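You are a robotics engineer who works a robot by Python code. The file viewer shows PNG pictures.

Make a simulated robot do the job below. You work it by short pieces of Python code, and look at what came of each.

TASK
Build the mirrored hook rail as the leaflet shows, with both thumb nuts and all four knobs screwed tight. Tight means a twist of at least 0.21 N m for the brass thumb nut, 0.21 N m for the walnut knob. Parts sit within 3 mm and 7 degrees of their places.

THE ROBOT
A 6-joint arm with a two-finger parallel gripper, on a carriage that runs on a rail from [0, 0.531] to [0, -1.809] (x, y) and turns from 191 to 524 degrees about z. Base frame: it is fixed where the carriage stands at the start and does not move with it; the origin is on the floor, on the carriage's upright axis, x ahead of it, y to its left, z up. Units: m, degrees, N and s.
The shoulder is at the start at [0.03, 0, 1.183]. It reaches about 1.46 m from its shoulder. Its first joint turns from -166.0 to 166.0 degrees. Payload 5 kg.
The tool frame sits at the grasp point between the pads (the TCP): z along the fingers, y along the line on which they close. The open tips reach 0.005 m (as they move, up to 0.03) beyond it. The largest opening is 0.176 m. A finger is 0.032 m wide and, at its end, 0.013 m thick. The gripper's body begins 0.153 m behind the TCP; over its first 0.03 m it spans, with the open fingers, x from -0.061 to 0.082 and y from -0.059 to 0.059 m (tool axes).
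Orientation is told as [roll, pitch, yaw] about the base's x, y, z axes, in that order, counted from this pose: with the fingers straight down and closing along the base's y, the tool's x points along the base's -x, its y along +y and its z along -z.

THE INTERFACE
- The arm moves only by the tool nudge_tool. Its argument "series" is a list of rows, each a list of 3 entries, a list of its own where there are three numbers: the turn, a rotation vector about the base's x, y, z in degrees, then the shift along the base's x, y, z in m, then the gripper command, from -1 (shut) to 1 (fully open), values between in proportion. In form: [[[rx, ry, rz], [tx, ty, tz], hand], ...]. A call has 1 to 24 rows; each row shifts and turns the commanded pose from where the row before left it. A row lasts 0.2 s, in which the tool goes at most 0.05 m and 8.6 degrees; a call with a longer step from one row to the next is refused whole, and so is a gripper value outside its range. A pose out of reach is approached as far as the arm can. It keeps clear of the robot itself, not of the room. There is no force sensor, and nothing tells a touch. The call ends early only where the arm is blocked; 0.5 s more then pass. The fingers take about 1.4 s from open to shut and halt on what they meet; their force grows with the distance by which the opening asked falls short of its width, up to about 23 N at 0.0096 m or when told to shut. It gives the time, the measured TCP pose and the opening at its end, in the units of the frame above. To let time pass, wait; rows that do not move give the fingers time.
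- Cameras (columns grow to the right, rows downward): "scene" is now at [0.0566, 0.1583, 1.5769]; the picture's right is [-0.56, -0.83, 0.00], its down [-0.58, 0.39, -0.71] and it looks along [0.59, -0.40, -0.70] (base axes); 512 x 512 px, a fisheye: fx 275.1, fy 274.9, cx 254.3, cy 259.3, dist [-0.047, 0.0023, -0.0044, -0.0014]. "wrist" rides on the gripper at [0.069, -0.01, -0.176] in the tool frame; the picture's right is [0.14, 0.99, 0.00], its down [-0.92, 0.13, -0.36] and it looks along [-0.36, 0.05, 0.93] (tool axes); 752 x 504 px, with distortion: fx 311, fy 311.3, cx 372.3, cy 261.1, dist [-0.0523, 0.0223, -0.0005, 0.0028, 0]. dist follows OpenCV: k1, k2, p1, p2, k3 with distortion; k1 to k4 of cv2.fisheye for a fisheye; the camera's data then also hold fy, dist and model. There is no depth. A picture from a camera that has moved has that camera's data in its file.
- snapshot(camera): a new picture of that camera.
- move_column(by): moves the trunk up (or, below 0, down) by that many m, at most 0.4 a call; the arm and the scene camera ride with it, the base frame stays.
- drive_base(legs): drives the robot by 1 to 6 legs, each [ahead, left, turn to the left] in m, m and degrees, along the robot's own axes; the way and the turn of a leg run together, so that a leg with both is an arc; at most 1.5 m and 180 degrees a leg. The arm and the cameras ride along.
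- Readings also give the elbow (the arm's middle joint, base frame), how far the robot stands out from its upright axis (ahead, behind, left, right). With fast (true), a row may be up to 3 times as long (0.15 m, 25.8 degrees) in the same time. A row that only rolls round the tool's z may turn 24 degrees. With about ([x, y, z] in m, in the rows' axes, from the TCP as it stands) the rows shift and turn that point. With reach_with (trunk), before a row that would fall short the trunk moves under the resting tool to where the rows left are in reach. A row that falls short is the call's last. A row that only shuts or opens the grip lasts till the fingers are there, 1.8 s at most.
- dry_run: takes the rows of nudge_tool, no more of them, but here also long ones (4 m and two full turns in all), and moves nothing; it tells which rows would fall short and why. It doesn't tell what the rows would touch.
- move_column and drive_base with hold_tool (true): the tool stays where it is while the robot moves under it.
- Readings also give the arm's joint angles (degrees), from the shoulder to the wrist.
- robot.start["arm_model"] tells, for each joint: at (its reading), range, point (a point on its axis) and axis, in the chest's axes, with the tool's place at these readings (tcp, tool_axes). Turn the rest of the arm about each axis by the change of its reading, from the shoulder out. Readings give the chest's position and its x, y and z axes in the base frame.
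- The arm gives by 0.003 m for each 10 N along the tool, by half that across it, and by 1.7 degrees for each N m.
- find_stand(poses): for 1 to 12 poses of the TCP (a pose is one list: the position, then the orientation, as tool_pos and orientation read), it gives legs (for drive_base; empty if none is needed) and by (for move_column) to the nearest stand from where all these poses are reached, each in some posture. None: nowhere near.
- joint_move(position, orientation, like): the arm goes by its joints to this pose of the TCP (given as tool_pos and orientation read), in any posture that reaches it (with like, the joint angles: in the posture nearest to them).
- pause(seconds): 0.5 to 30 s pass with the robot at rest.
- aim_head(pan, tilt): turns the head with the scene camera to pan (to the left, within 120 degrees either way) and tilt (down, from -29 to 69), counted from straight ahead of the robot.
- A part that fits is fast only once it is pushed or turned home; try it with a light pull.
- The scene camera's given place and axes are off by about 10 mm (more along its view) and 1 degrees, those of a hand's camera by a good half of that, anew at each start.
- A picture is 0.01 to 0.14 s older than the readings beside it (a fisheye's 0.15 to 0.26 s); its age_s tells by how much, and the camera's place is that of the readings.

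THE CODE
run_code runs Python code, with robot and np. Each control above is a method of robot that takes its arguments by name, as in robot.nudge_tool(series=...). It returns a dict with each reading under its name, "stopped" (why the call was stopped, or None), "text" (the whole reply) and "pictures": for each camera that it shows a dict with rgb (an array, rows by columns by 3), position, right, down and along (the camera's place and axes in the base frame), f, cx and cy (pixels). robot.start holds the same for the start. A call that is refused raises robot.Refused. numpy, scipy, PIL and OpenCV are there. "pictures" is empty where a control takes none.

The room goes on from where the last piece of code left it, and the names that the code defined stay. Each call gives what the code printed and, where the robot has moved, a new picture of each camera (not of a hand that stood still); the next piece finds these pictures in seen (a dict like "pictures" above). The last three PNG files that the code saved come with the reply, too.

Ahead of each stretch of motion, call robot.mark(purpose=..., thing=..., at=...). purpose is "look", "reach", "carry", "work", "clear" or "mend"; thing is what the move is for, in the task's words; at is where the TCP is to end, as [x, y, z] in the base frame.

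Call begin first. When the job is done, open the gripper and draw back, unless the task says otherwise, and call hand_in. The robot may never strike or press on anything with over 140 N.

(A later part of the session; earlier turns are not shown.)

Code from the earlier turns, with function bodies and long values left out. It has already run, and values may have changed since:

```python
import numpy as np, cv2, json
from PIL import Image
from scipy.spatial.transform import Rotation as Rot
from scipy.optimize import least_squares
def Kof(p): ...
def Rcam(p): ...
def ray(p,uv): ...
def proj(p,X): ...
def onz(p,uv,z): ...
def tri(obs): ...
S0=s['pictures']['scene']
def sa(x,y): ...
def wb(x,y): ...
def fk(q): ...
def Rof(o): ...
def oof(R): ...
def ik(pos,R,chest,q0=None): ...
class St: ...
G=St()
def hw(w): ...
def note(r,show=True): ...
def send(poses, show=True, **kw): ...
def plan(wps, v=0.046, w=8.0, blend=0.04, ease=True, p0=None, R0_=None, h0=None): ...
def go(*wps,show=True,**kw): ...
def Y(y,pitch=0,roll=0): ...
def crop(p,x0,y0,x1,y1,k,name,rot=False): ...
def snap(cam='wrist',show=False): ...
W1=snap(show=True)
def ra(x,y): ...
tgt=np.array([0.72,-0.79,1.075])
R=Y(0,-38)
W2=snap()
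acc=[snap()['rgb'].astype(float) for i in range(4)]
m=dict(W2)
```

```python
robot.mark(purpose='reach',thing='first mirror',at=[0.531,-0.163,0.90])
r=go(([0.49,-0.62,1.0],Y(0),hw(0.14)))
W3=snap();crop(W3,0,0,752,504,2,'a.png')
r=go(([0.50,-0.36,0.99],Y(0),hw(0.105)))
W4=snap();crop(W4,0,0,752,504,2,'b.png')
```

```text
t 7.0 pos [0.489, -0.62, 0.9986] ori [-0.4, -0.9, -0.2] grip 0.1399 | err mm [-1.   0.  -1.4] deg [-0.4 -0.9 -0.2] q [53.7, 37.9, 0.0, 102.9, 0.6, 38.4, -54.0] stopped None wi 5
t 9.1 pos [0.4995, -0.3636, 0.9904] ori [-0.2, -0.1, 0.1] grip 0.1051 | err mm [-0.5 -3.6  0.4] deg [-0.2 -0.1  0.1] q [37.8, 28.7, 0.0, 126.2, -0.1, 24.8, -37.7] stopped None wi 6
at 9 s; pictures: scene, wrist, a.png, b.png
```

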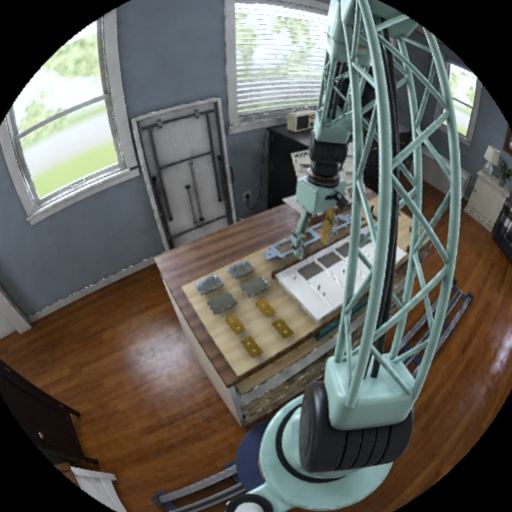

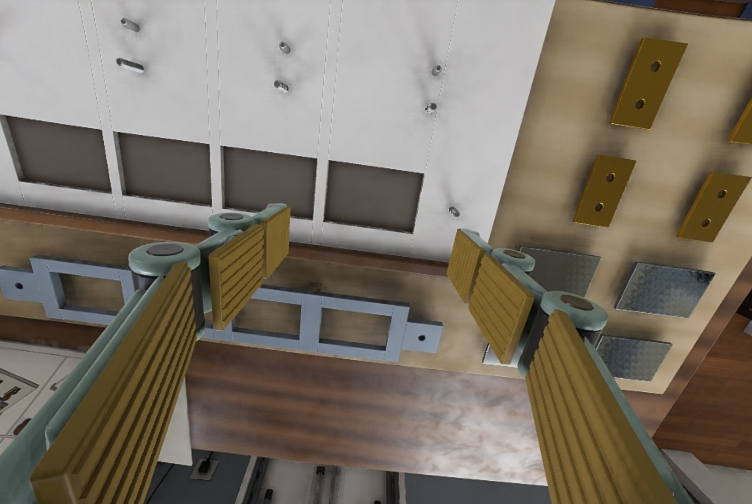

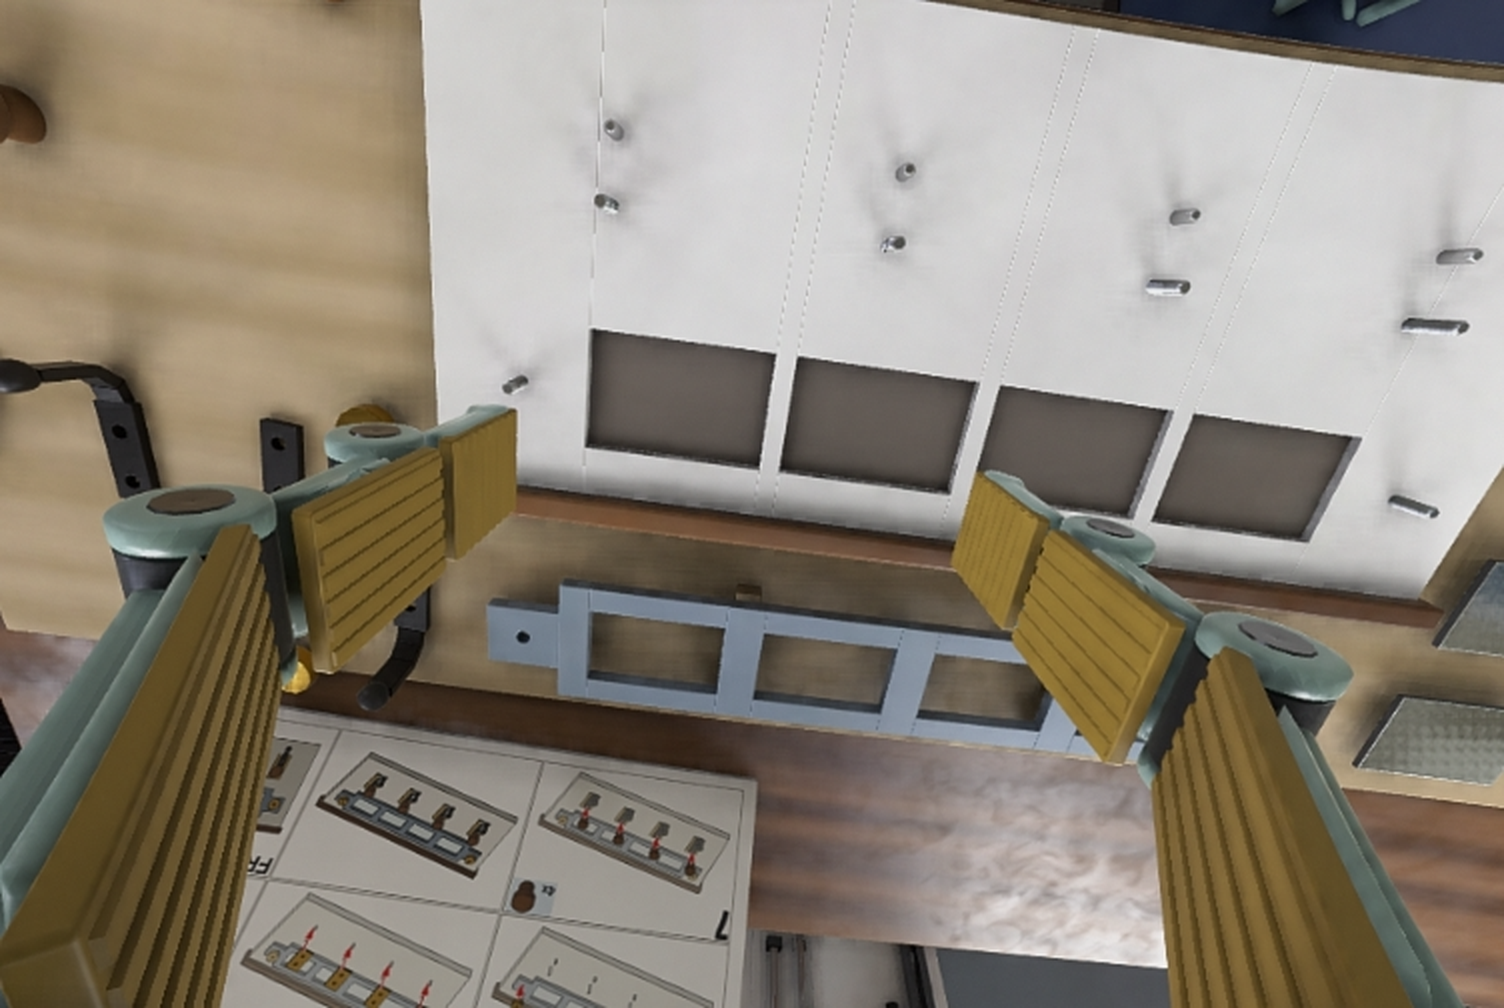

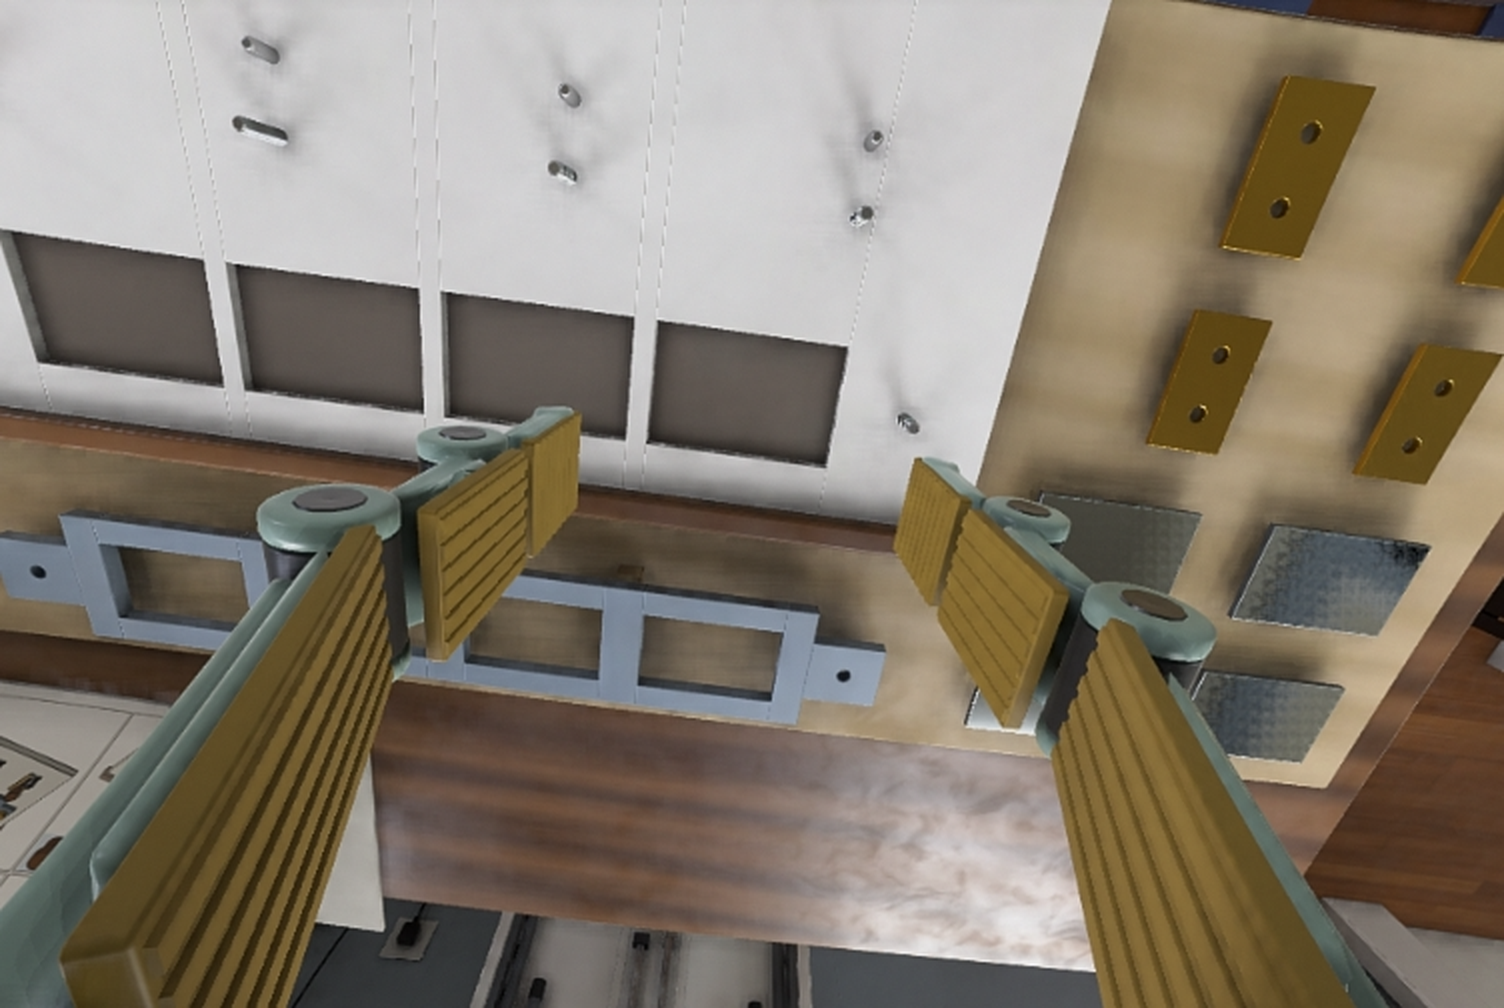

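```python
for nm,p in (('W1',W1),('W2',W2),('W3',W3),('W4',W4),('seen',seen['wrist'])):
    tp=p.get('tp',W4['tp']);tR=p.get('tR',W4['tR'])
    print(nm,p['position'],tR.T@(p['position']-tp),(tR.T@Rcam(p)).T.ravel())
r=note(robot.pause(seconds=0.5))
W4b=snap();print(W4b['position'])
g=lambda p:cv2.cvtColor(p['rgb'],cv2.COLOR_RGB2GRAY).astype(np.float32)
print(cv2.phaseCorrelate(g(W4)[0:190,0:600],g(W4b)[0:190,0:600]))
crop(W4b,300,140,500,260,7.5,'a.png');crop(W4b,500,220,752,400,6,'b.png')
```

```text
W1 [ 0.3584 -0.7889  1.2795] [ 0.0725 -0.0078 -0.1757] [ 0.1383  0.9904  0.0003 -0.9223  0.1289 -0.3642 -0.3608  0.0501  0.9313]
W2 [ 0.5748 -0.8076  1.1578] [ 0.0681 -0.0087 -0.1746] [ 0.1385  0.9904 -0.0008 -0.9234  0.1288 -0.3615 -0.3579  0.0508  0.9324]
W3 [ 0.4155 -0.6272  1.173 ] [ 0.0707 -0.0087 -0.1755] [ 0.1374  0.9905  0.0005 -0.9237  0.1283 -0.3611 -0.3577  0.0492  0.9325]
W4 [ 0.4287 -0.372   1.1662] [ 0.0705 -0.0089 -0.1759] [ 0.1378  0.9905 -0.     -0.9228  0.1283 -0.3633 -0.3599  0.0501  0.9317]
seen [ 0.4287 -0.372   1.1662] [ 0.0705 -0.0089 -0.1759] [ 0.1378  0.9905 -0.     -0.9228  0.1283 -0.3633 -0.3599  0.0501  0.9317]
t 9.6 pos [0.4995, -0.3635, 0.9903] ori [0.1, -0.1, 0.2] grip 0.1051 | err mm [-0.5 -3.5  0.3] deg [ 0.1 -0.1  0.2] q [37.9, 28.8, 0.0, 126.2, 0.1, 25.0, -38.0] stopped None wi 7
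[ 0.4275 -0.374   1.1667]
((-0.9459993828455708, -0.12052611159093374), 0.9342965343263414)
at 10 s; pictures: scene, wrist, a.png, b.png
```

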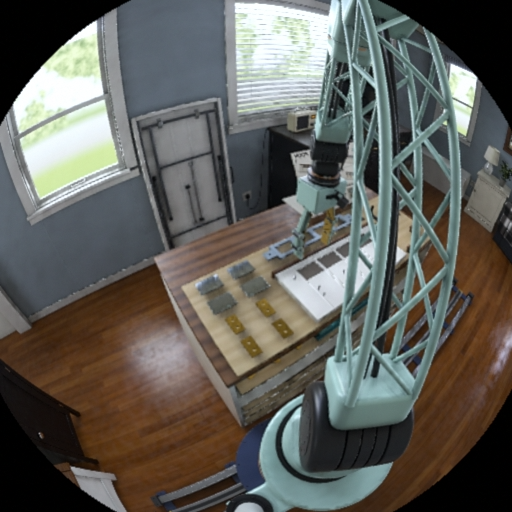

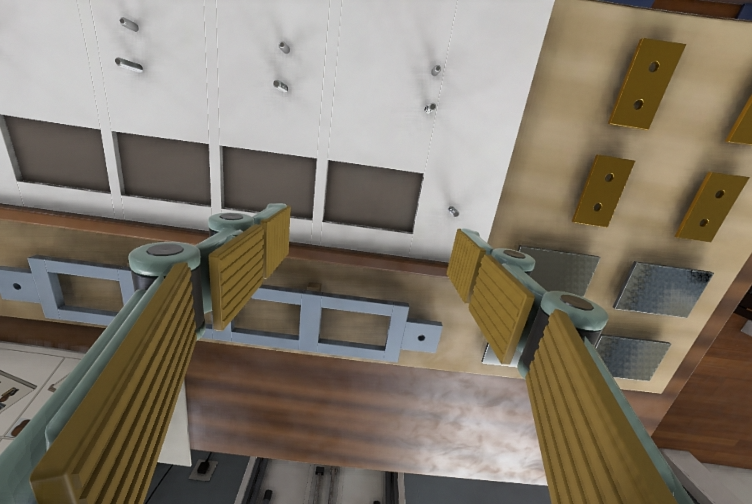

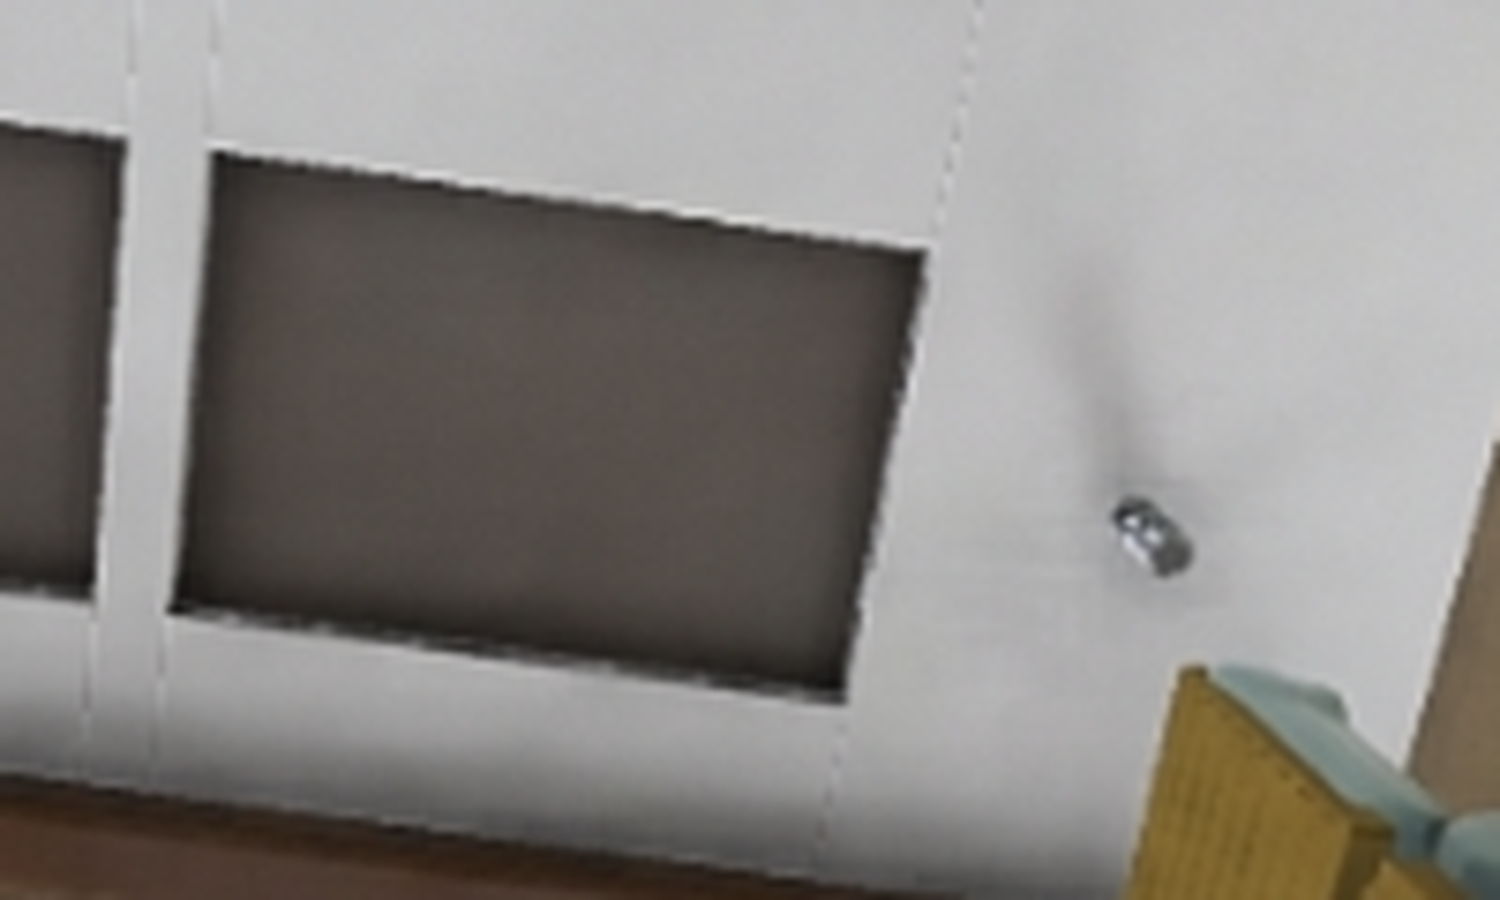

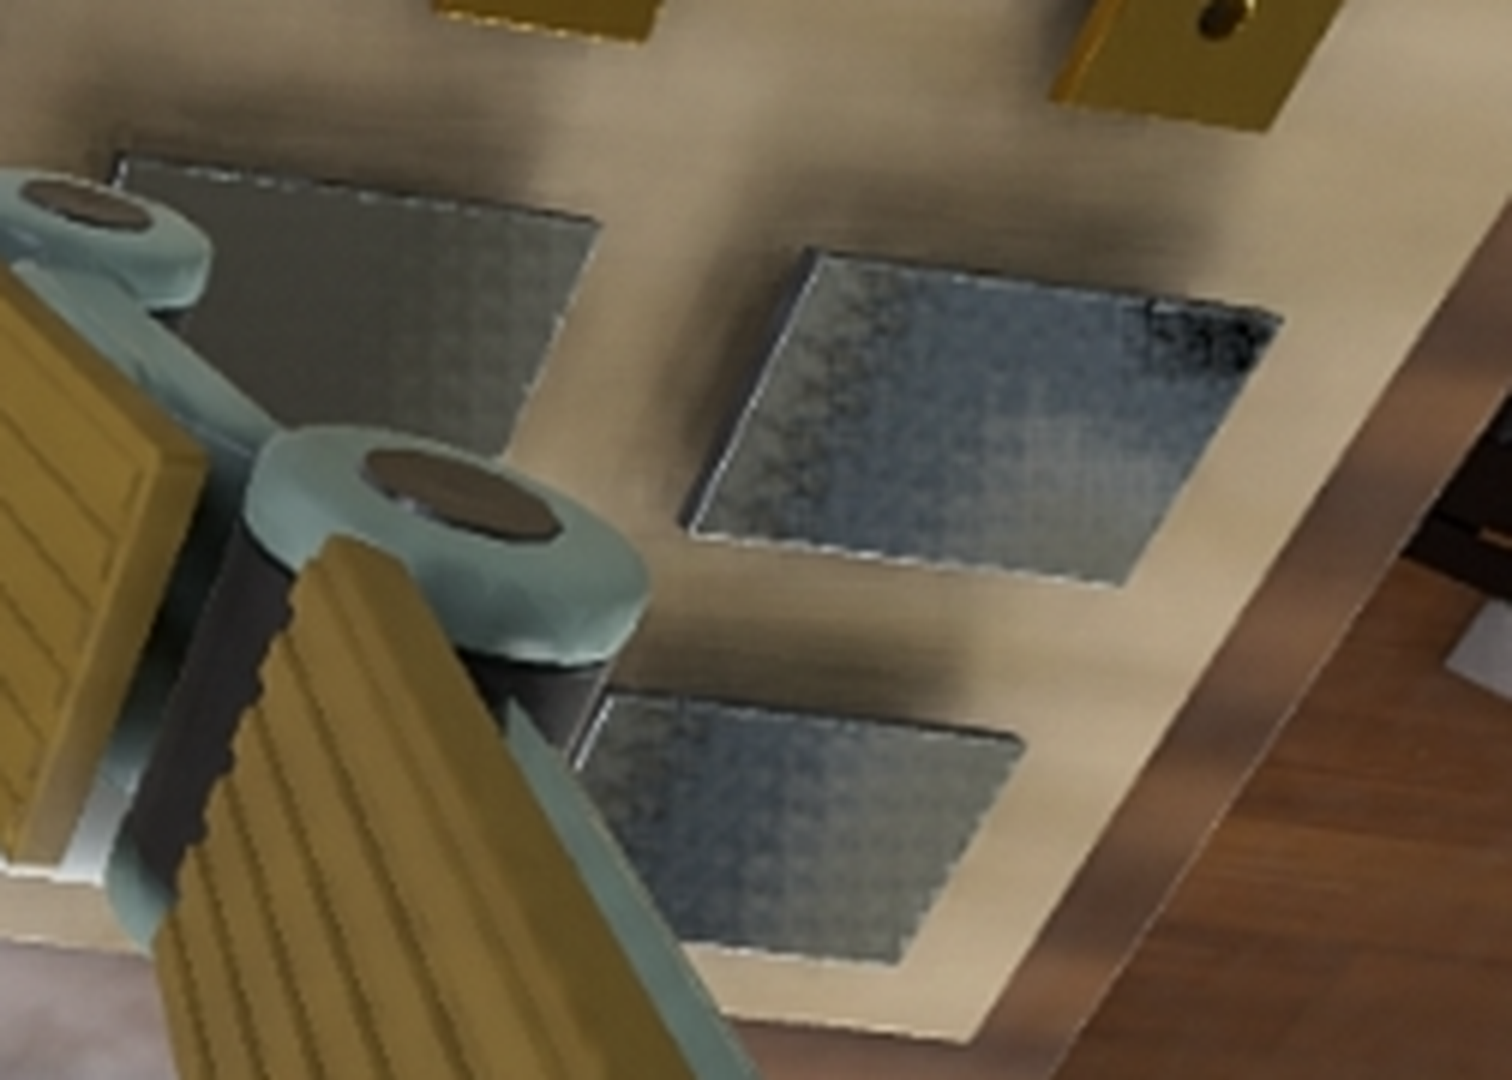

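```python
from scipy.ndimage import map_coordinates, gaussian_filter
KW=Kof(W4);DW=np.array(W4['dist'],float)
HE_R0=np.array([[0.1381,0.9904,0.0],[-0.9230,0.1287,-0.3626],[-0.3592,0.0501,0.9319]]).T
u,_,vt=np.linalg.svd(HE_R0);HE_R0=u@vt;HE_t0=np.array([0.0692,-0.0097,-0.176])
def pj(C,R,X):
    c=(np.asarray(X,float).reshape(-1,3)-C)@R
    x=c[:,0]/c[:,2];y=c[:,1]/c[:,2];r2=x*x+y*y;k=1+DW[0]*r2+DW[1]*r2*r2
    xd=x*k+2*DW[2]*x*y+DW[3]*(r2+2*x*x);yd=y*k+DW[2]*(r2+2*y*y)+2*DW[3]*x*y
    return np.c_[KW[0,0]*xd+KW[0,2],KW[1,1]*yd+KW[1,2]]
def und(uv):
    n=cv2.undistortPointsIter(np.array(uv,float).reshape(-1,1,2),KW,DW,None,None,(3,50,1e-10)).reshape(-1,2)
    return np.c_[n,np.ones(len(n))]
def bpz(C,R,uv,z):
    d=und(uv)@R.T;return C+d*((z-C[2])/d[:,2])[:,None]
def rv(v): return Rot.from_rotvec(v).as_matrix()
def lg(R): return Rot.from_matrix(R).as_rotvec()
def toolest(p):
    # tool pose from the two noisy readings
    Rc=Rcam(p)@HE_R0.T;R=rv(.5*lg(Rc@p['tR'].T))@p['tR']
    t2=np.array(p['position'])-R@HE_t0
    return (p['tp']+t2)/2,R
def camest(p):
    t,R=toolest(p);return t+R@HE_t0,R@HE_R0
def h2(x,y): return ((x+.5)/2-.5,(y+.5)/2-.5)
c3={'A':[(592,329),(777,353),(759,468),(585,447)],'B':[(797,356),(978,381),(950,494),(781,471)],'C':[(999,385),(1173,410),(1133,516),None],'D':[(1193,413),(1361,437),(1310,542),(1153,521)]}
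c4={'A':[None,(204,259),(222,386),(37,361)],'B':[(226,263),(420,289),(423,412),(243,389)],'C':[(441,292),(635,316),(626,438),(444,415)],'D':[(656,320),(848,346),(827,466),(647,441)]}
def b1(x,y): return (120+(x+.5)/2.4-.5,(y+.5)/2.4-.5)
c1={'A':[(775,381),(929,405),(899,499),(751,481)],'B':[(948,408),(1100,431),(1054,524),(916,503)],'C':[(1118,434),(1262,455),(1208,545),(1073,526)],'D':[(1281,459),(1426,480),(1360,567),(1225,547)]}
for k in 'ABCD':
    for i in range(4):
        o=[(W1,b1(*c1[k][i]))]
        if c3[k][i]:o.append((W3,h2(*c3[k][i])))
        if c4[k][i]:o.append((W4,h2(*c4[k][i])))
        print(k,i,*tri(o))
```

```text
A 0 [ 0.4484 -0.6966  0.8776] [array([-0.1,  0.3]), array([ 0.1, -0.4])]
A 1 [ 0.4491 -0.6114  0.8777] [array([0.1, 0.8]), array([-0.8,  0.8]), array([ 0.4, -2. ])]
A 2 [ 0.5038 -0.6108  0.8801] [array([-0.7,  1.5]), array([0.4, 0.3]), array([ 0.1, -2.6])]
A 3 [ 0.5052 -0.6966  0.8793] [array([-0.5,  0.9]), array([0.5, 0.5]), array([-0.2, -1.8])]
B 0 [ 0.4492 -0.6016  0.8784] [array([-0.3,  0.9]), array([-0.2,  0.9]), array([ 0.1, -2.4])]
B 1 [ 0.4487 -0.5152  0.8783] [array([-0.7,  1. ]), array([0.1, 1. ]), array([ 0.2, -2.6])]
B 2 [ 0.5043 -0.5152  0.8795] [array([-0.1,  1. ]), array([-0.4,  0.2]), array([ 0.4, -1.7])]
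B 3 [ 0.504  -0.6003  0.8806] [array([-0.4,  1.2]), array([-0. ,  0.5]), array([ 0.3, -2.3])]
C 0 [ 0.4488 -0.5054  0.8793] [array([-0.8,  1.2]), array([0.1, 0.7]), array([ 0.3, -2.6])]
C 1 [ 0.4482 -0.4191  0.8783] [array([-0.3,  1.2]), array([-0.7,  0.2]), array([ 0.5, -2.1])]
C 2 [ 0.5033 -0.4188  0.8795] [array([-0.3,  0.9]), array([-0.3,  0.6]), array([ 0.4, -2.1])]
C 3 [ 0.504  -0.5047  0.8806] [array([-0.5,  1.3]), array([ 0.3, -1.9])]
D 0 [ 0.4483 -0.4096  0.8799] [array([-0.7,  1.1]), array([-0.3,  0.6]), array([ 0.5, -2.4])]
D 1 [ 0.4479 -0.3236  0.8801] [array([-0.6,  1. ]), array([-0.5,  0.4]), array([ 0.6, -1.9])]
D 2 [ 0.5033 -0.3229  0.8813] [array([-0.6,  1.2]), array([-0.2, -0. ]), array([ 0.5, -1.9])]
D 3 [ 0.5034 -0.4087  0.8805] [array([-0.3,  1.4]), array([-0.4, -0.2]), array([ 0.5, -1.9])]
at 10 s; pictures: none, as the robot has not moved
```

```python
def gray(p): return cv2.cvtColor(p['rgb'],cv2.COLOR_RGB2GRAY).astype(np.float32)
def fingermask(p,dil=3):
    hsv=cv2.cvtColor(cv2.GaussianBlur(p['rgb'],(3,3),0),cv2.COLOR_RGB2HSV).astype(int)
    m=((hsv[...,0]>14)&(hsv[...,0]<32)&(hsv[...,1]>135))|((hsv[...,0]>55)&(hsv[...,0]<100)&(hsv[...,1]>25)&(hsv[...,2]>50))
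    m=cv2.morphologyEx(m.astype(np.uint8),cv2.MORPH_OPEN,np.ones((3,3),np.uint8))
    return cv2.dilate(m,np.ones((2*dil+1,2*dil+1),np.uint8))>0
def edgepts(g,C,R,A,B,out,srch=3,pol=1,mask=None,step=3,trim=.08,mode='max',minc=8):
    # 'out' : 3D direction; pol=+1 brighter toward out, -1 darker, 0 either
    if ((np.array([A,B])-C)@R)[:,2].min()<0.02: return np.zeros((0,2))
    L=np.linalg.norm(np.diff(pj(C,R,[A,B]),axis=0));n=int(np.clip(L/step,3,60))
    t=np.linspace(trim,1-trim,n)[:,None];X=A+(B-A)*t
    u=pj(C,R,X);d=pj(C,R,X+(B-A)*1e-3)-u;d/=np.linalg.norm(d,axis=1,keepdims=True)
    nr=np.c_[-d[:,1],d[:,0]];o=pj(C,R,X+np.array(out)*1e-3)-u;nr*=np.sign((nr*o).sum(1))[:,None]
    ss=np.arange(-srch-1,srch+1.01,.25);res=[]
    cc=(X-C)@R;okk=(cc[:,0]**2+cc[:,1]**2)<2.6*cc[:,2]**2
    for i in range(n):
        if not okk[i] or not(4<u[i,0]<747 and 4<u[i,1]<499): continue
        if mask is not None and mask[int(u[i,1]+.5),int(u[i,0]+.5)]: continue
        pr=np.mean([map_coordinates(g,((u[i]+k*d[i])+ss[:,None]*nr[i])[:,::-1].T,order=1,mode='nearest') for k in(-1,0,1)],0)
        gr=np.zeros_like(pr);gr[3:-3]=pr[6:]-pr[:-6]
        gr=np.abs(gr) if pol==0 else gr*pol
        j=int(np.argmax(gr))
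        if gr[j]<minc: continue
        if mode=='outer':
            pk=[k for k in range(4,len(gr)-4) if gr[k]>=gr[k-1] and gr[k]>gr[k+1] and gr[k]>max(minc,.35*gr[j])]
            if not pk: continue
            j=pk[-1]
        if j<4 or j>len(gr)-5: continue
        w=np.clip(gr[j-3:j+4]-.5*gr[j],0,None);res.append(u[i]+nr[i]*(w@ss[j-3:j+4])/w.sum())
    return np.array(res).reshape(-1,2)
def eres(C,R,A,B,rays):
    n=np.cross((A-C)@R,(B-C)@R);return 311*(rays@n)/np.hypot(n[0],n[1])
def Rz(a): return rv([0,0,np.radians(a)])
def rect(cx,cy,z,lx,ly,yaw=0):
    Rr=Rz(yaw);c=np.array([cx,cy,z]);k=[c+Rr@np.array([a*lx/2,b*ly/2,0]) for a,b in((-1,-1),(-1,1),(1,1),(1,-1))]
    o=[Rr@np.array(v,float) for v in((-1,0,0),(0,1,0),(1,0,0),(0,-1,0))]
    return [(k[i],k[(i+1)%4],o[i]) for i in range(4)]
def boardsegs(b):
    cx,cy,z,yaw,lx,ly,pit,hy,xn,xf=b
    Rr=Rz(yaw);c=np.array([cx,cy,z]);S=[]
    for i in range(4):
        q=c+Rr@np.array([0,(i-1.5)*pit,0]);S+=[e+(1,) for e in rect(q[0],q[1],z,lx,ly,yaw)]
    q=c+Rr@np.array([(xf-xn)/2,0,0]);S+=[e+(-1,) for e in rect(q[0],q[1],z,xf+xn,2*hy,yaw)]
    return S
def overlay(p,C,R,segs=(),pts=(),box=(0,0,752,504),k=2,name='a.png',uv=()):
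    x0,y0,x1,y1=[int(v) for v in box];x0=max(x0,0);y0=max(y0,0);x1=min(x1,752);y1=min(y1,504)
    im=np.array(Image.fromarray(p['rgb'][y0:y1,x0:x1]).resize((int((x1-x0)*k),int((y1-y0)*k)),Image.LANCZOS))
    f=lambda u:np.round((((u-[x0,y0]+.5)*k-.5))*16).astype(np.int32)
    for sg in segs:
        X=sg[0]+(sg[1]-sg[0])*np.linspace(0,1,12)[:,None]
        cv2.polylines(im,[f(pj(C,R,X))],False,(255,0,0),1,cv2.LINE_AA,4)
    for X in pts: cv2.circle(im,tuple(int(v) for v in f(pj(C,R,X))[0]),32,(0,255,0),-1,cv2.LINE_AA,4)
    for u in uv: cv2.circle(im,tuple(int(v) for v in f(np.array(u))),20,(0,255,255),-1,cv2.LINE_AA,4)
    if name: Image.fromarray(im).save(name)
    return im
C,R=camest(W3);print(bpz(C,R,[h2(422,50),h2(1440,565),h2(900,3),h2(700,508)],0.879))
C,R=camest(W1);print(bpz(C,R,[b1(688,32),b1(616,503),b1(1447,616)],0.879))
a=np.array(Image.fromarray(W4b['rgb'][195:295,220:320]).resize((750,750),Image.LANCZOS));b=np.array(Image.fromarray(W4b['rgb'][215:315,430:530]).resize((750,750),Image.LANCZOS))
Image.fromarray(np.hstack([a,b])).save('a.png')
a=np.array(Image.fromarray(W3['rgb'][195:295,190:290]).resize((750,750),Image.LANCZOS));b=np.array(Image.fromarray(W3['rgb'][225:325,460:560]).resize((750,750),Image.LANCZOS))
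Image.fromarray(np.hstack([a,b])).save('b.png')
a=np.array(Image.fromarray(W2['rgb'][195:295,140:240]).resize((750,750),Image.LANCZOS));b=np.array(Image.fromarray(W2['rgb'][240:340,500:600]).resize((750,750),Image.LANCZOS))
Image.fromarray(np.hstack([a,b])).save('c.png')
```

```text
[[ 0.3501 -0.771   0.879 ]
 [ 0.5083 -0.2461  0.879 ]
 [ 0.3112 -0.5845  0.879 ]
 [ 0.53   -0.6381  0.879 ]]
[[ 0.3101 -0.7716  0.879 ]
 [ 0.5296 -0.7705  0.879 ]
 [ 0.5272 -0.2464  0.879 ]]
at 10 s; pictures: a.png, b.png, c.png
```

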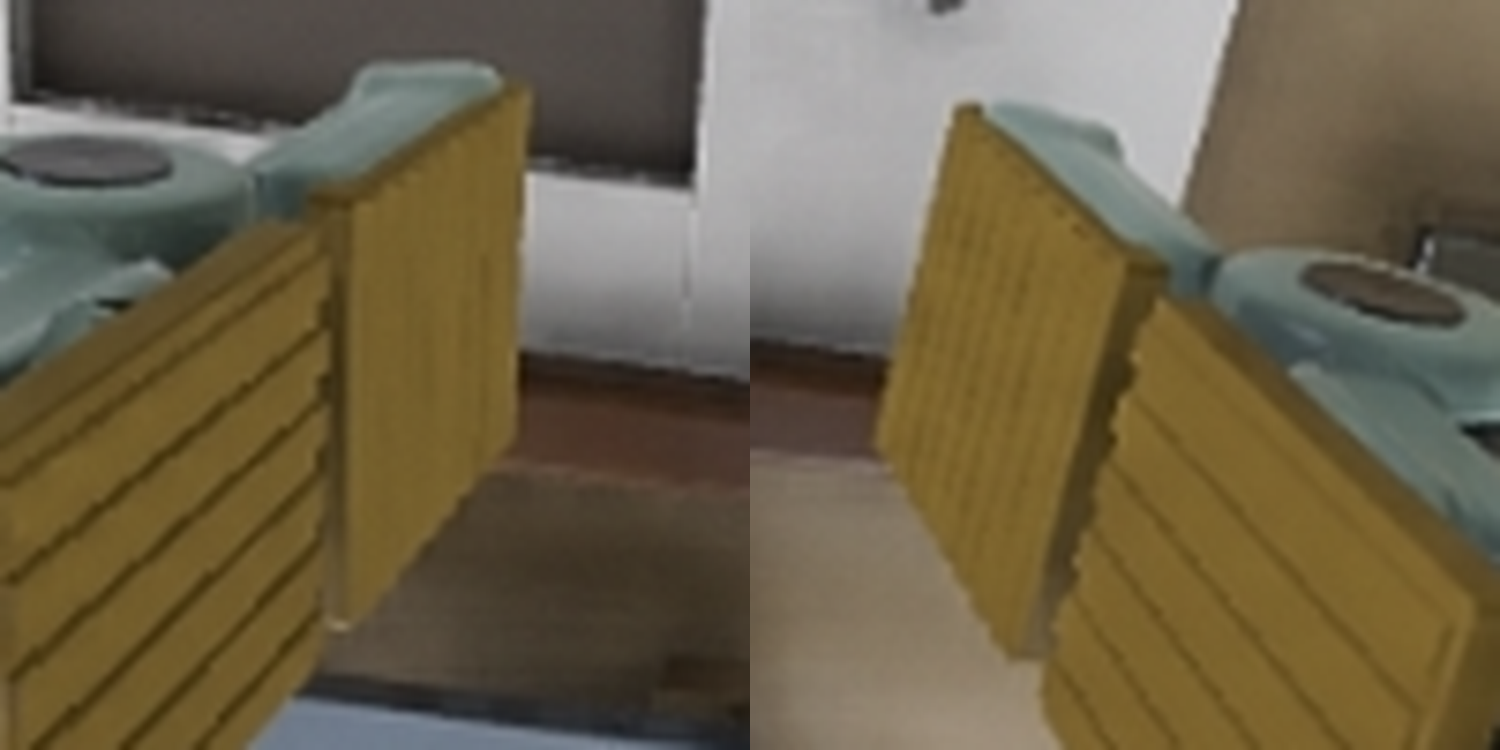

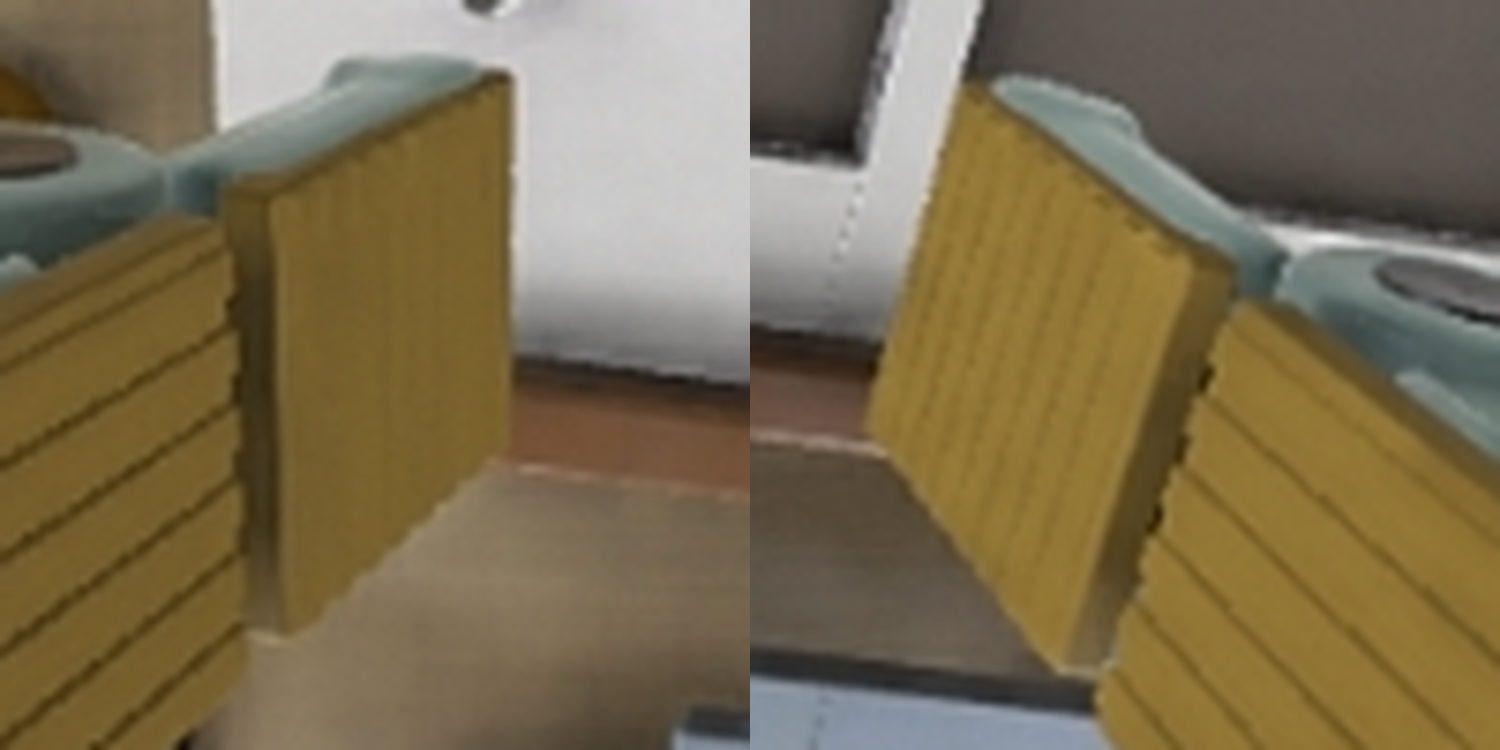

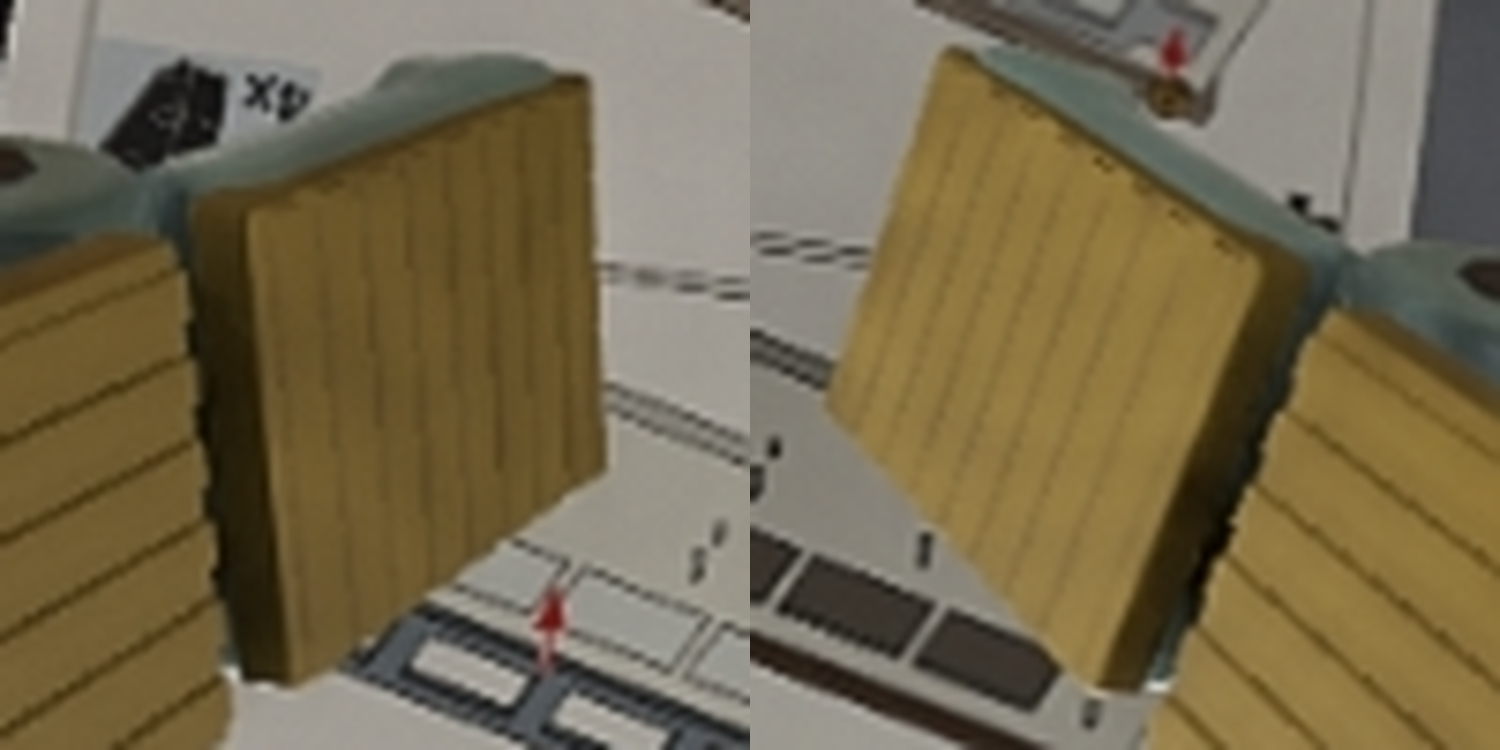

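```python
def pc(o,L,xo=0,k=7.5): return np.array([(o[0]+(x-xo+.5)/k-.5,o[1]+(y+.5)/k-.5) for x,y in L])
PADS=[(0.1756,pc((140,195),[(587,78),(608,466),(249,213),(292,686)]),pc((500,240),[(942,48),(825,405),(1260,258),(1097,690)],750)),
(0.1399,pc((190,195),[(514,75),(512,446),(270,197),(290,636)]),pc((460,225),[(962,82),(865,422),(1193,252),(1058,670)],750)),
(0.1051,pc((220,195),[(532,86),(517,442),(350,203),(346,624)]),pc((430,215),[(957,105),(875,443),(1127,256),(1008,657)],750))]
def padres(t,R,pw,L,zs,dw=0):
    r=[]
    for (w,l,rr),z in zip(PADS,zs):
        for sg,uv in((-1,l),(1,rr)):
            X=[[pw/2,sg*(w+dw)/2,z],[-pw/2,sg*(w+dw)/2,z],[pw/2,sg*(w+dw)/2,z-L],[-pw/2,sg*(w+dw)/2,z-L]]
            r.append((pj(t,R,X)-uv).ravel())
    return np.concatenate(r)
def f(x):
    return np.r_[padres(HE_t0+x[:3],rv(x[3:6])@HE_R0,x[6],x[7],x[8:11],x[11])/.3,x[:3]/.005,x[3:6]/np.radians(.6),(x[8]-.005)/.0005,x[11]/.001]
o=least_squares(f,np.r_[np.zeros(6),.032,.035,.005,.015,.02,0],x_scale=1e-3)
sd=np.sqrt(np.diag(np.linalg.inv(o.jac.T@o.jac)))
print(o.x*1000,sd*1000,np.degrees(o.x[3:6]),np.std(o.fun[:48])*.3)
HE_t=HE_t0+o.x[:3];HE_R=rv(o.x[3:6])@HE_R0
BD=np.array([0.4762,-0.510,0.879,0.15,0.056,0.086,0.0957,0.2625,0.166,0.053])
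def boardobs(p,C,R,b,srch=3,extra=None):
    g=gray(p);m=fingermask(p);O=[]
    if extra is not None: m=m|extra
    for i,(A,B,out,pol) in enumerate(boardsegs(b)):
        uv=edgepts(g,C,R,A,B,out,srch,pol,m,mode='outer' if pol>0 else 'max',minc=20)
        if len(uv)>=3:O.append((i,und(uv),uv))
    return O
def pnp(p,C,R,b,sr=(6,3,2),extra=None,sp=.01,sa=2):
    C0,R0_=C.copy(),R.copy();S=boardsegs(b);x=np.zeros(6)
    for srch in sr:
        O=boardobs(p,C,R,b,srch,extra)
        def f(x): return np.r_[np.concatenate([eres(C0+x[:3],rv(x[3:])@R0_,S[i][0],S[i][1],ry) for i,ry,_ in O])/.3,x[:3]/sp,x[3:]/np.radians(sa)]
        o=least_squares(f,x,loss='soft_l1',x_scale=1e-3);x=o.x;C,R=C0+x[:3],rv(x[3:])@R0_
    return C,R,O,np.median(np.abs(o.fun))*.3
for p in (W1,W3,W4b):
    C,R=camest(p);C2,R2,O,e=pnp(p,C,R,BD);print((C2-C)*1000,np.degrees(lg(R2@R.T)),e,len(O));p['C'],p['R']=C2,R2
    if p is W3: overlay(p,C2,R2,uv=np.vstack([o[2] for o in O]),box=(190,0,752,320),k=2.7)
```

```text
[-12.61     4.4039   7.059    9.9986  21.8062   5.7312  31.1815  43.3702   4.9294  18.4162  26.3755   3.0263] [0.2821 0.3549 0.7424 1.6411 1.6653 0.7482 0.1219 0.2142 0.4975 0.5321 0.5779 0.4684] [0.5729 1.2494 0.3284] 0.5583928005942006
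[-11.9833  -1.7554  -5.6989] [ 0.1907 -1.8191  0.0971] 0.42451663017196933 20
[-2.239   7.1671  1.8442] [-1.2087 -0.1975 -0.1615] 0.25649796478136905 19
[ 0.7071 -0.0802  1.6034] [0.3829 0.6542 0.0082] 0.2613514707956389 18
at 10 s; pictures: a.png
```

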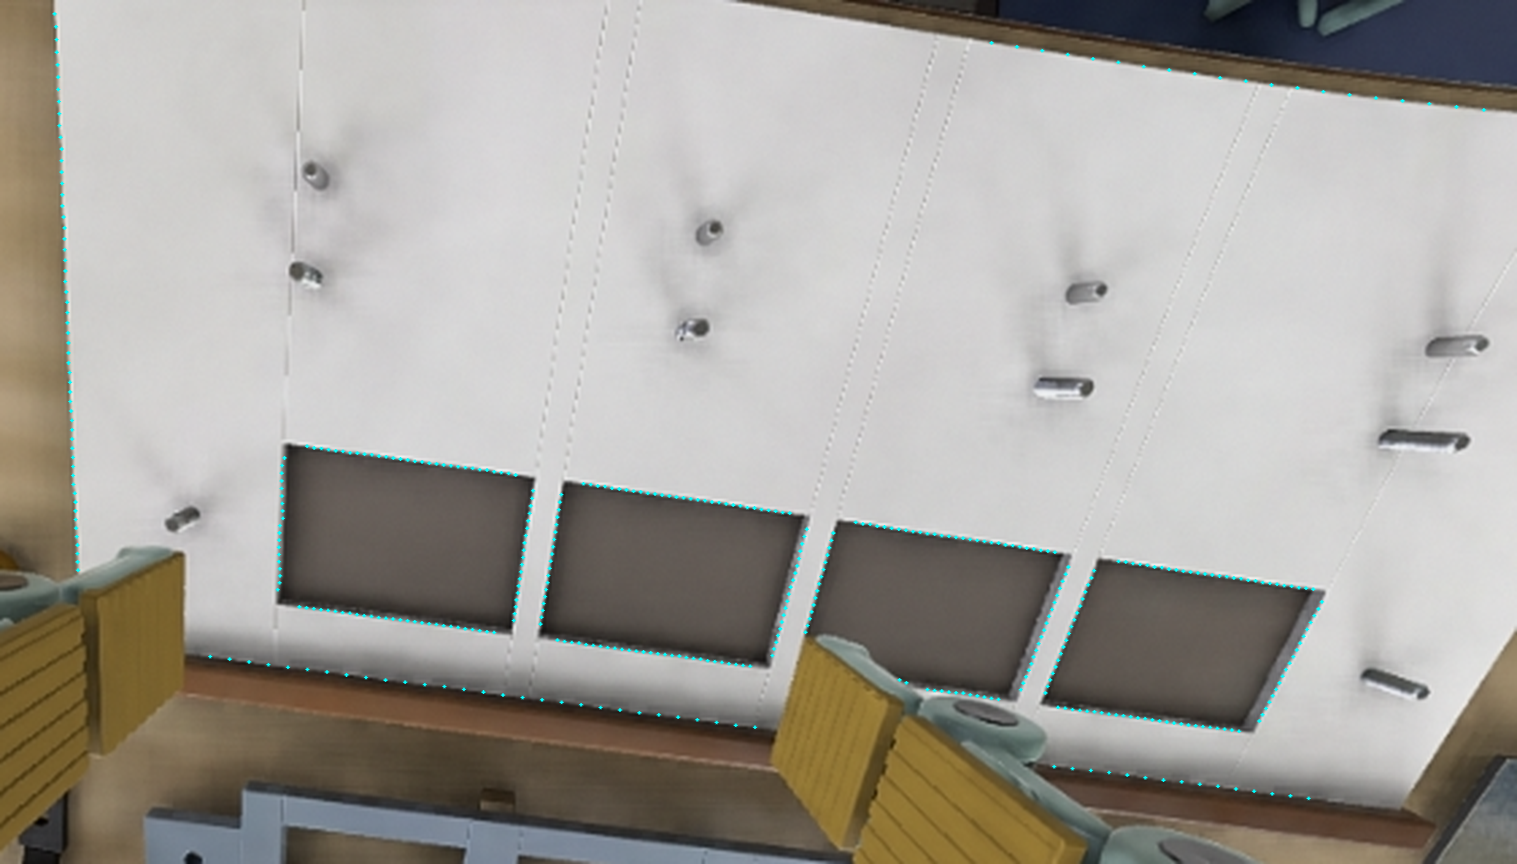

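```python
G.off=np.zeros(3)
def BA(pics,b0,intr=False,usepads=True,verbose=True):
    global HE_t,HE_R,BD,KW,DW
    OB=[boardobs(p,p['C'],p['R'],b0,2,p.get('xm')) for p in pics]
    TE=[toolest(p) for p in pics];n=len(pics);K0=Kof(W4);D0=np.array(W4['dist'],float)
    def unp(x):
        ht=HE_t0+x[:3];hR=rv(x[3:6])@HE_R0;b=b0+x[6:16]*np.array([1,1,1,57.3,1,1,1,1,1,1])
        T=[(TE[i][0]+x[16+6*i:19+6*i],rv(x[19+6*i:22+6*i])@TE[i][1]) for i in range(n)]
        return ht,hR,b,T
    npad=len(PADS);m=16+6*n
    def f(x):
        global KW,DW
        ht,hR,b,T=unp(x);S=boardsegs(b);r=[]
        y=x[m+3+npad:]
        if intr:
            KW=K0.copy();KW[0,0]*=1+y[0];KW[1,1]*=1+y[0];KW[0,2]+=y[1]*311;KW[1,2]+=y[2]*311;DW=D0.copy();DW[0]+=y[3];DW[1]+=y[4]
        for (t,R),O in zip(T,OB):
            C=t+R@ht;Rc=R@hR
            e=np.concatenate([eres(C,Rc,S[i][0],S[i][1],und(uv) if intr else ry) for i,ry,uv in O])/.3
            r.append(np.sign(e)*np.sqrt(2*(np.sqrt(1+e*e)-1))*.5)
        d=x[16:m].reshape(n,6);r+=[(d[:,:3]/.001).ravel(),(d[:,3:]/np.radians(.12)).ravel(),x[:3]/.006,x[3:6]/np.radians(.6),y/np.array([.005,.005,.005,.01,.01])]
        pr=padres(ht,hR,.031+x[m],.043+x[m+1],x[m+3:m+3+npad],x[m+2])
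        r+=[pr/(.6 if usepads else 50),[(x[m+3]-.005)/.0005,x[m+2]/.001]]
        return np.concatenate(r)
    x0=np.zeros(m+3+npad+5);x0[m+3:m+3+npad]=.02
    o=least_squares(f,x0,x_scale=1e-3,diff_step=None);x=o.x;f(x)
    sd=np.sqrt(np.diag(np.linalg.pinv(o.jac.T@o.jac)))
    ht,hR,b,T=unp(x)
    if verbose:
        print('cost',o.cost,len(o.fun),'he mm',x[:3]*1000,sd[:3]*1000,'deg',np.degrees(x[3:6]));print('b',b,sd[6:16]*1000);print('pads',x[m:m+3+npad]*1000,'intr',x[-5:],sd[-5:])
        for i,p in enumerate(pics): print(np.round(x[16+6*i:19+6*i]*1000,1),np.round(np.degrees(x[19+6*i:22+6*i]),2),'vs cmd',np.round((T[i][0]-p['cp'])*1000,1),np.round(np.degrees(lg(T[i][1]@p['cR'].T)),2))
    for p,(t,R) in zip(pics,T): p['C'],p['R']=t+R@ht,R@hR
    HE_t,HE_R,BD=ht,hR,b
    return o
for it in range(2): o=BA([W1,W3,W4b],BD,usepads=False,verbose=it==1)
o=BA([W1,W3,W4b],BD,usepads=True)
o=BA([W1,W3,W4b],BD,usepads=True,intr=True)
```

```text
cost 45.69575132766303 1527 he mm [-5.2955  1.7575  0.9567] [3.9077 4.1927 5.079 ] deg [0.2895 0.048  0.2425]
b [ 0.4829 -0.5112  0.8791 -0.0584  0.0564  0.0862  0.0959  0.26    0.1678  0.052 ] [3.9765 4.244  5.1379 3.7524 0.1941 0.289  0.3152 0.8541 0.5593 0.1868]
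pads [ 1.9175  5.428   0.0543  4.9968 16.9819 26.6514] intr [0. 0. 0. 0. 0.] [0.005 0.005 0.005 0.01  0.01 ]
[0.  0.3 0.3] [ 0.   -0.   -0.02] vs cmd [2.4 0.7 1.3] [0.2  0.65 0.03]
[ 0.2 -0.3  0.4] [-0.06 -0.04  0.02] vs cmd [-1.6  0.2 -1.3] [-0.49 -0.89 -0.21]
[-0.2  0.  -0.6] [ 0.05  0.05 -0.01] vs cmd [-1.9 -3.8 -0.1] [ 0.04 -0.11  0.12]
cost 85.43100131893421 1527 he mm [-10.9863   3.5645   9.8568] [0.3886 0.2701 0.9251] deg [0.3289 0.4278 0.2413]
b [ 0.4873 -0.5096  0.8701 -0.0502  0.0563  0.0862  0.0959  0.2601  0.168   0.0519] [0.7855 0.6467 1.4987 1.4888 0.1899 0.2836 0.309  0.8375 0.5481 0.1824]
pads [-0.0301 -0.6564  1.4757  4.9148 17.9117 25.3564] intr [0. 0. 0. 0. 0.] [0.005 0.005 0.005 0.01  0.01 ]
[-0.4  0.2 -0.1] [ 0.03 -0.01 -0.  ] vs cmd [2.  0.7 0.9] [0.22 0.64 0.04]
[ 0.3 -0.3  0.5] [-0.01 -0.19  0.03] vs cmd [-1.5  0.2 -1.2] [-0.43 -1.04 -0.2 ]
[ 0.1  0.1 -0.5] [ 0.07 -0.08 -0.  ] vs cmd [-1.6 -3.8  0.1] [ 0.06 -0.24  0.13]
cost 80.48784337793062 1528 he mm [-11.8655   3.675    9.8116] [0.5023 0.3708 1.147 ] deg [0.3434 0.297  0.2633]
b [ 0.4864 -0.5096  0.8699 -0.0515  0.0562  0.0862  0.096   0.2602  0.1676  0.0518] [0.8638 0.6885 1.5733 1.4909 0.2051 0.2922 0.3182 0.8678 0.6221 0.1968]
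pads [-0.0562 -0.434   1.6312  4.927  17.9867 25.5076] intr [-0.0033 -0.0008  0.0071  0.0006 -0.0011] [0.0038 0.0017 0.0036 0.0014 0.0007]
[-0.2  0.3  0.4] [-0.03 -0.02 -0.04] vs cmd [2.2 0.7 1.4] [0.16 0.63 0.01]
[ 0.2 -0.2  0.3] [-0.05 -0.15  0.01] vs cmd [-1.6  0.3 -1.4] [-0.47 -1.   -0.21]
[-0.1 -0.1 -0.7] [ 0.16 -0.03  0.03] vs cmd [-1.7 -3.9 -0.1] [ 0.15 -0.19  0.16]
at 10 s; pictures: none, as the robot has not moved
```

```python
KW=Kof(W4);DW=np.array(W4['dist'],float)
print([(i,p['cam'],p['t'],p['position']) for i,p in enumerate(G.pics)])
W2b=G.pics[4]
def planeimg(p,C,R,O,ex,ey,nx,ny,res):
    gx,gy=np.meshgrid(np.arange(nx),np.arange(ny));X=O+gx.reshape(-1,1)*res*ex+gy.reshape(-1,1)*res*ey
    uv=pj(C,R,X).reshape(ny,nx,2).astype(np.float32)
    c=((X-C)@R);bad=((c[:,2]<=0)|(c[:,0]**2+c[:,1]**2>2.8*c[:,2]**2)).reshape(ny,nx);uv[bad]=-100
    return cv2.remap(p['rgb'],uv[...,0],uv[...,1],cv2.INTER_CUBIC),uv
def t3(obs):
    A=np.zeros((3,3));b=np.zeros(3)
    for C,R,uv in obs:
        d=R@und(uv)[0];d/=np.linalg.norm(d);M=np.eye(3)-np.outer(d,d);A+=M;b+=M@C
    X=np.linalg.solve(A,b);return X,np.round([pj(C,R,X)[0]-np.array(uv) for C,R,uv in obs],1).tolist()
def cam_from_tool(p):
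    t,R=toolest(p);return t+R@HE_t,R@HE_R
W2b['C'],W2b['R']=cam_from_tool(W2b)
def r2(x,y): return (660-(x+.5)/2.7-.5,400-(y+.5)/2.7-.5)
L=[]
for a,b in(((105,740),(146,800)),((1022,875),(1315,1024)),((1297,58),(1467,127))):
    X,e=t3([(W1['C'],W1['R'],ra(*a)),(W2b['C'],W2b['R'],r2(*b))]);print(X,e);L.append(X)
ex=(L[1]-L[0])/np.linalg.norm(L[1]-L[0]);ey=L[1]-L[2];H=np.linalg.norm(ey);ey-=ex*(ey@ex);ey/=np.linalg.norm(ey);O=L[0]-ey*H
ims=[planeimg(p,p['C'],p['R'],O,ex,ey,620,460,.0007) for p in (W2b,W1,W3,W4b)]
Image.fromarray(np.vstack([np.hstack([ims[0][0],ims[1][0]]),np.hstack([ims[2][0],ims[3][0]])])).save('a.png')
```

```text
[(0, 'wrist', 2.9, array([ 0.3584, -0.7889,  1.2795])), (1, 'wrist', 5.0, array([ 0.5748, -0.8076,  1.1578])), (2, 'wrist', 5.0, array([ 0.5748, -0.8076,  1.1578])), (3, 'wrist', 5.0, array([ 0.5748, -0.8076,  1.1578])), (4, 'wrist', 5.0, array([ 0.5748, -0.8076,  1.1578])), (5, 'wrist', 5.0, array([ 0.5748, -0.8076,  1.1578])), (6, 'wrist', 7.0, array([ 0.4155, -0.6272,  1.173 ])), (7, 'wrist', 9.1, array([ 0.4287, -0.372 ,  1.1662])), (8, 'wrist', 9.6, array([ 0.4275, -0.374 ,  1.1667]))]
[ 0.7395 -0.5825  0.8476] [[0.4, 0.5], [-0.6, -1.1]]
[ 0.7257 -0.9973  0.8469] [[-0.2, 0.1], [0.4, -0.2]]
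[ 0.8752 -1.0038  1.1051] [[0.0, 0.4], [-0.2, -0.5]]
at 10 s; pictures: a.png
```

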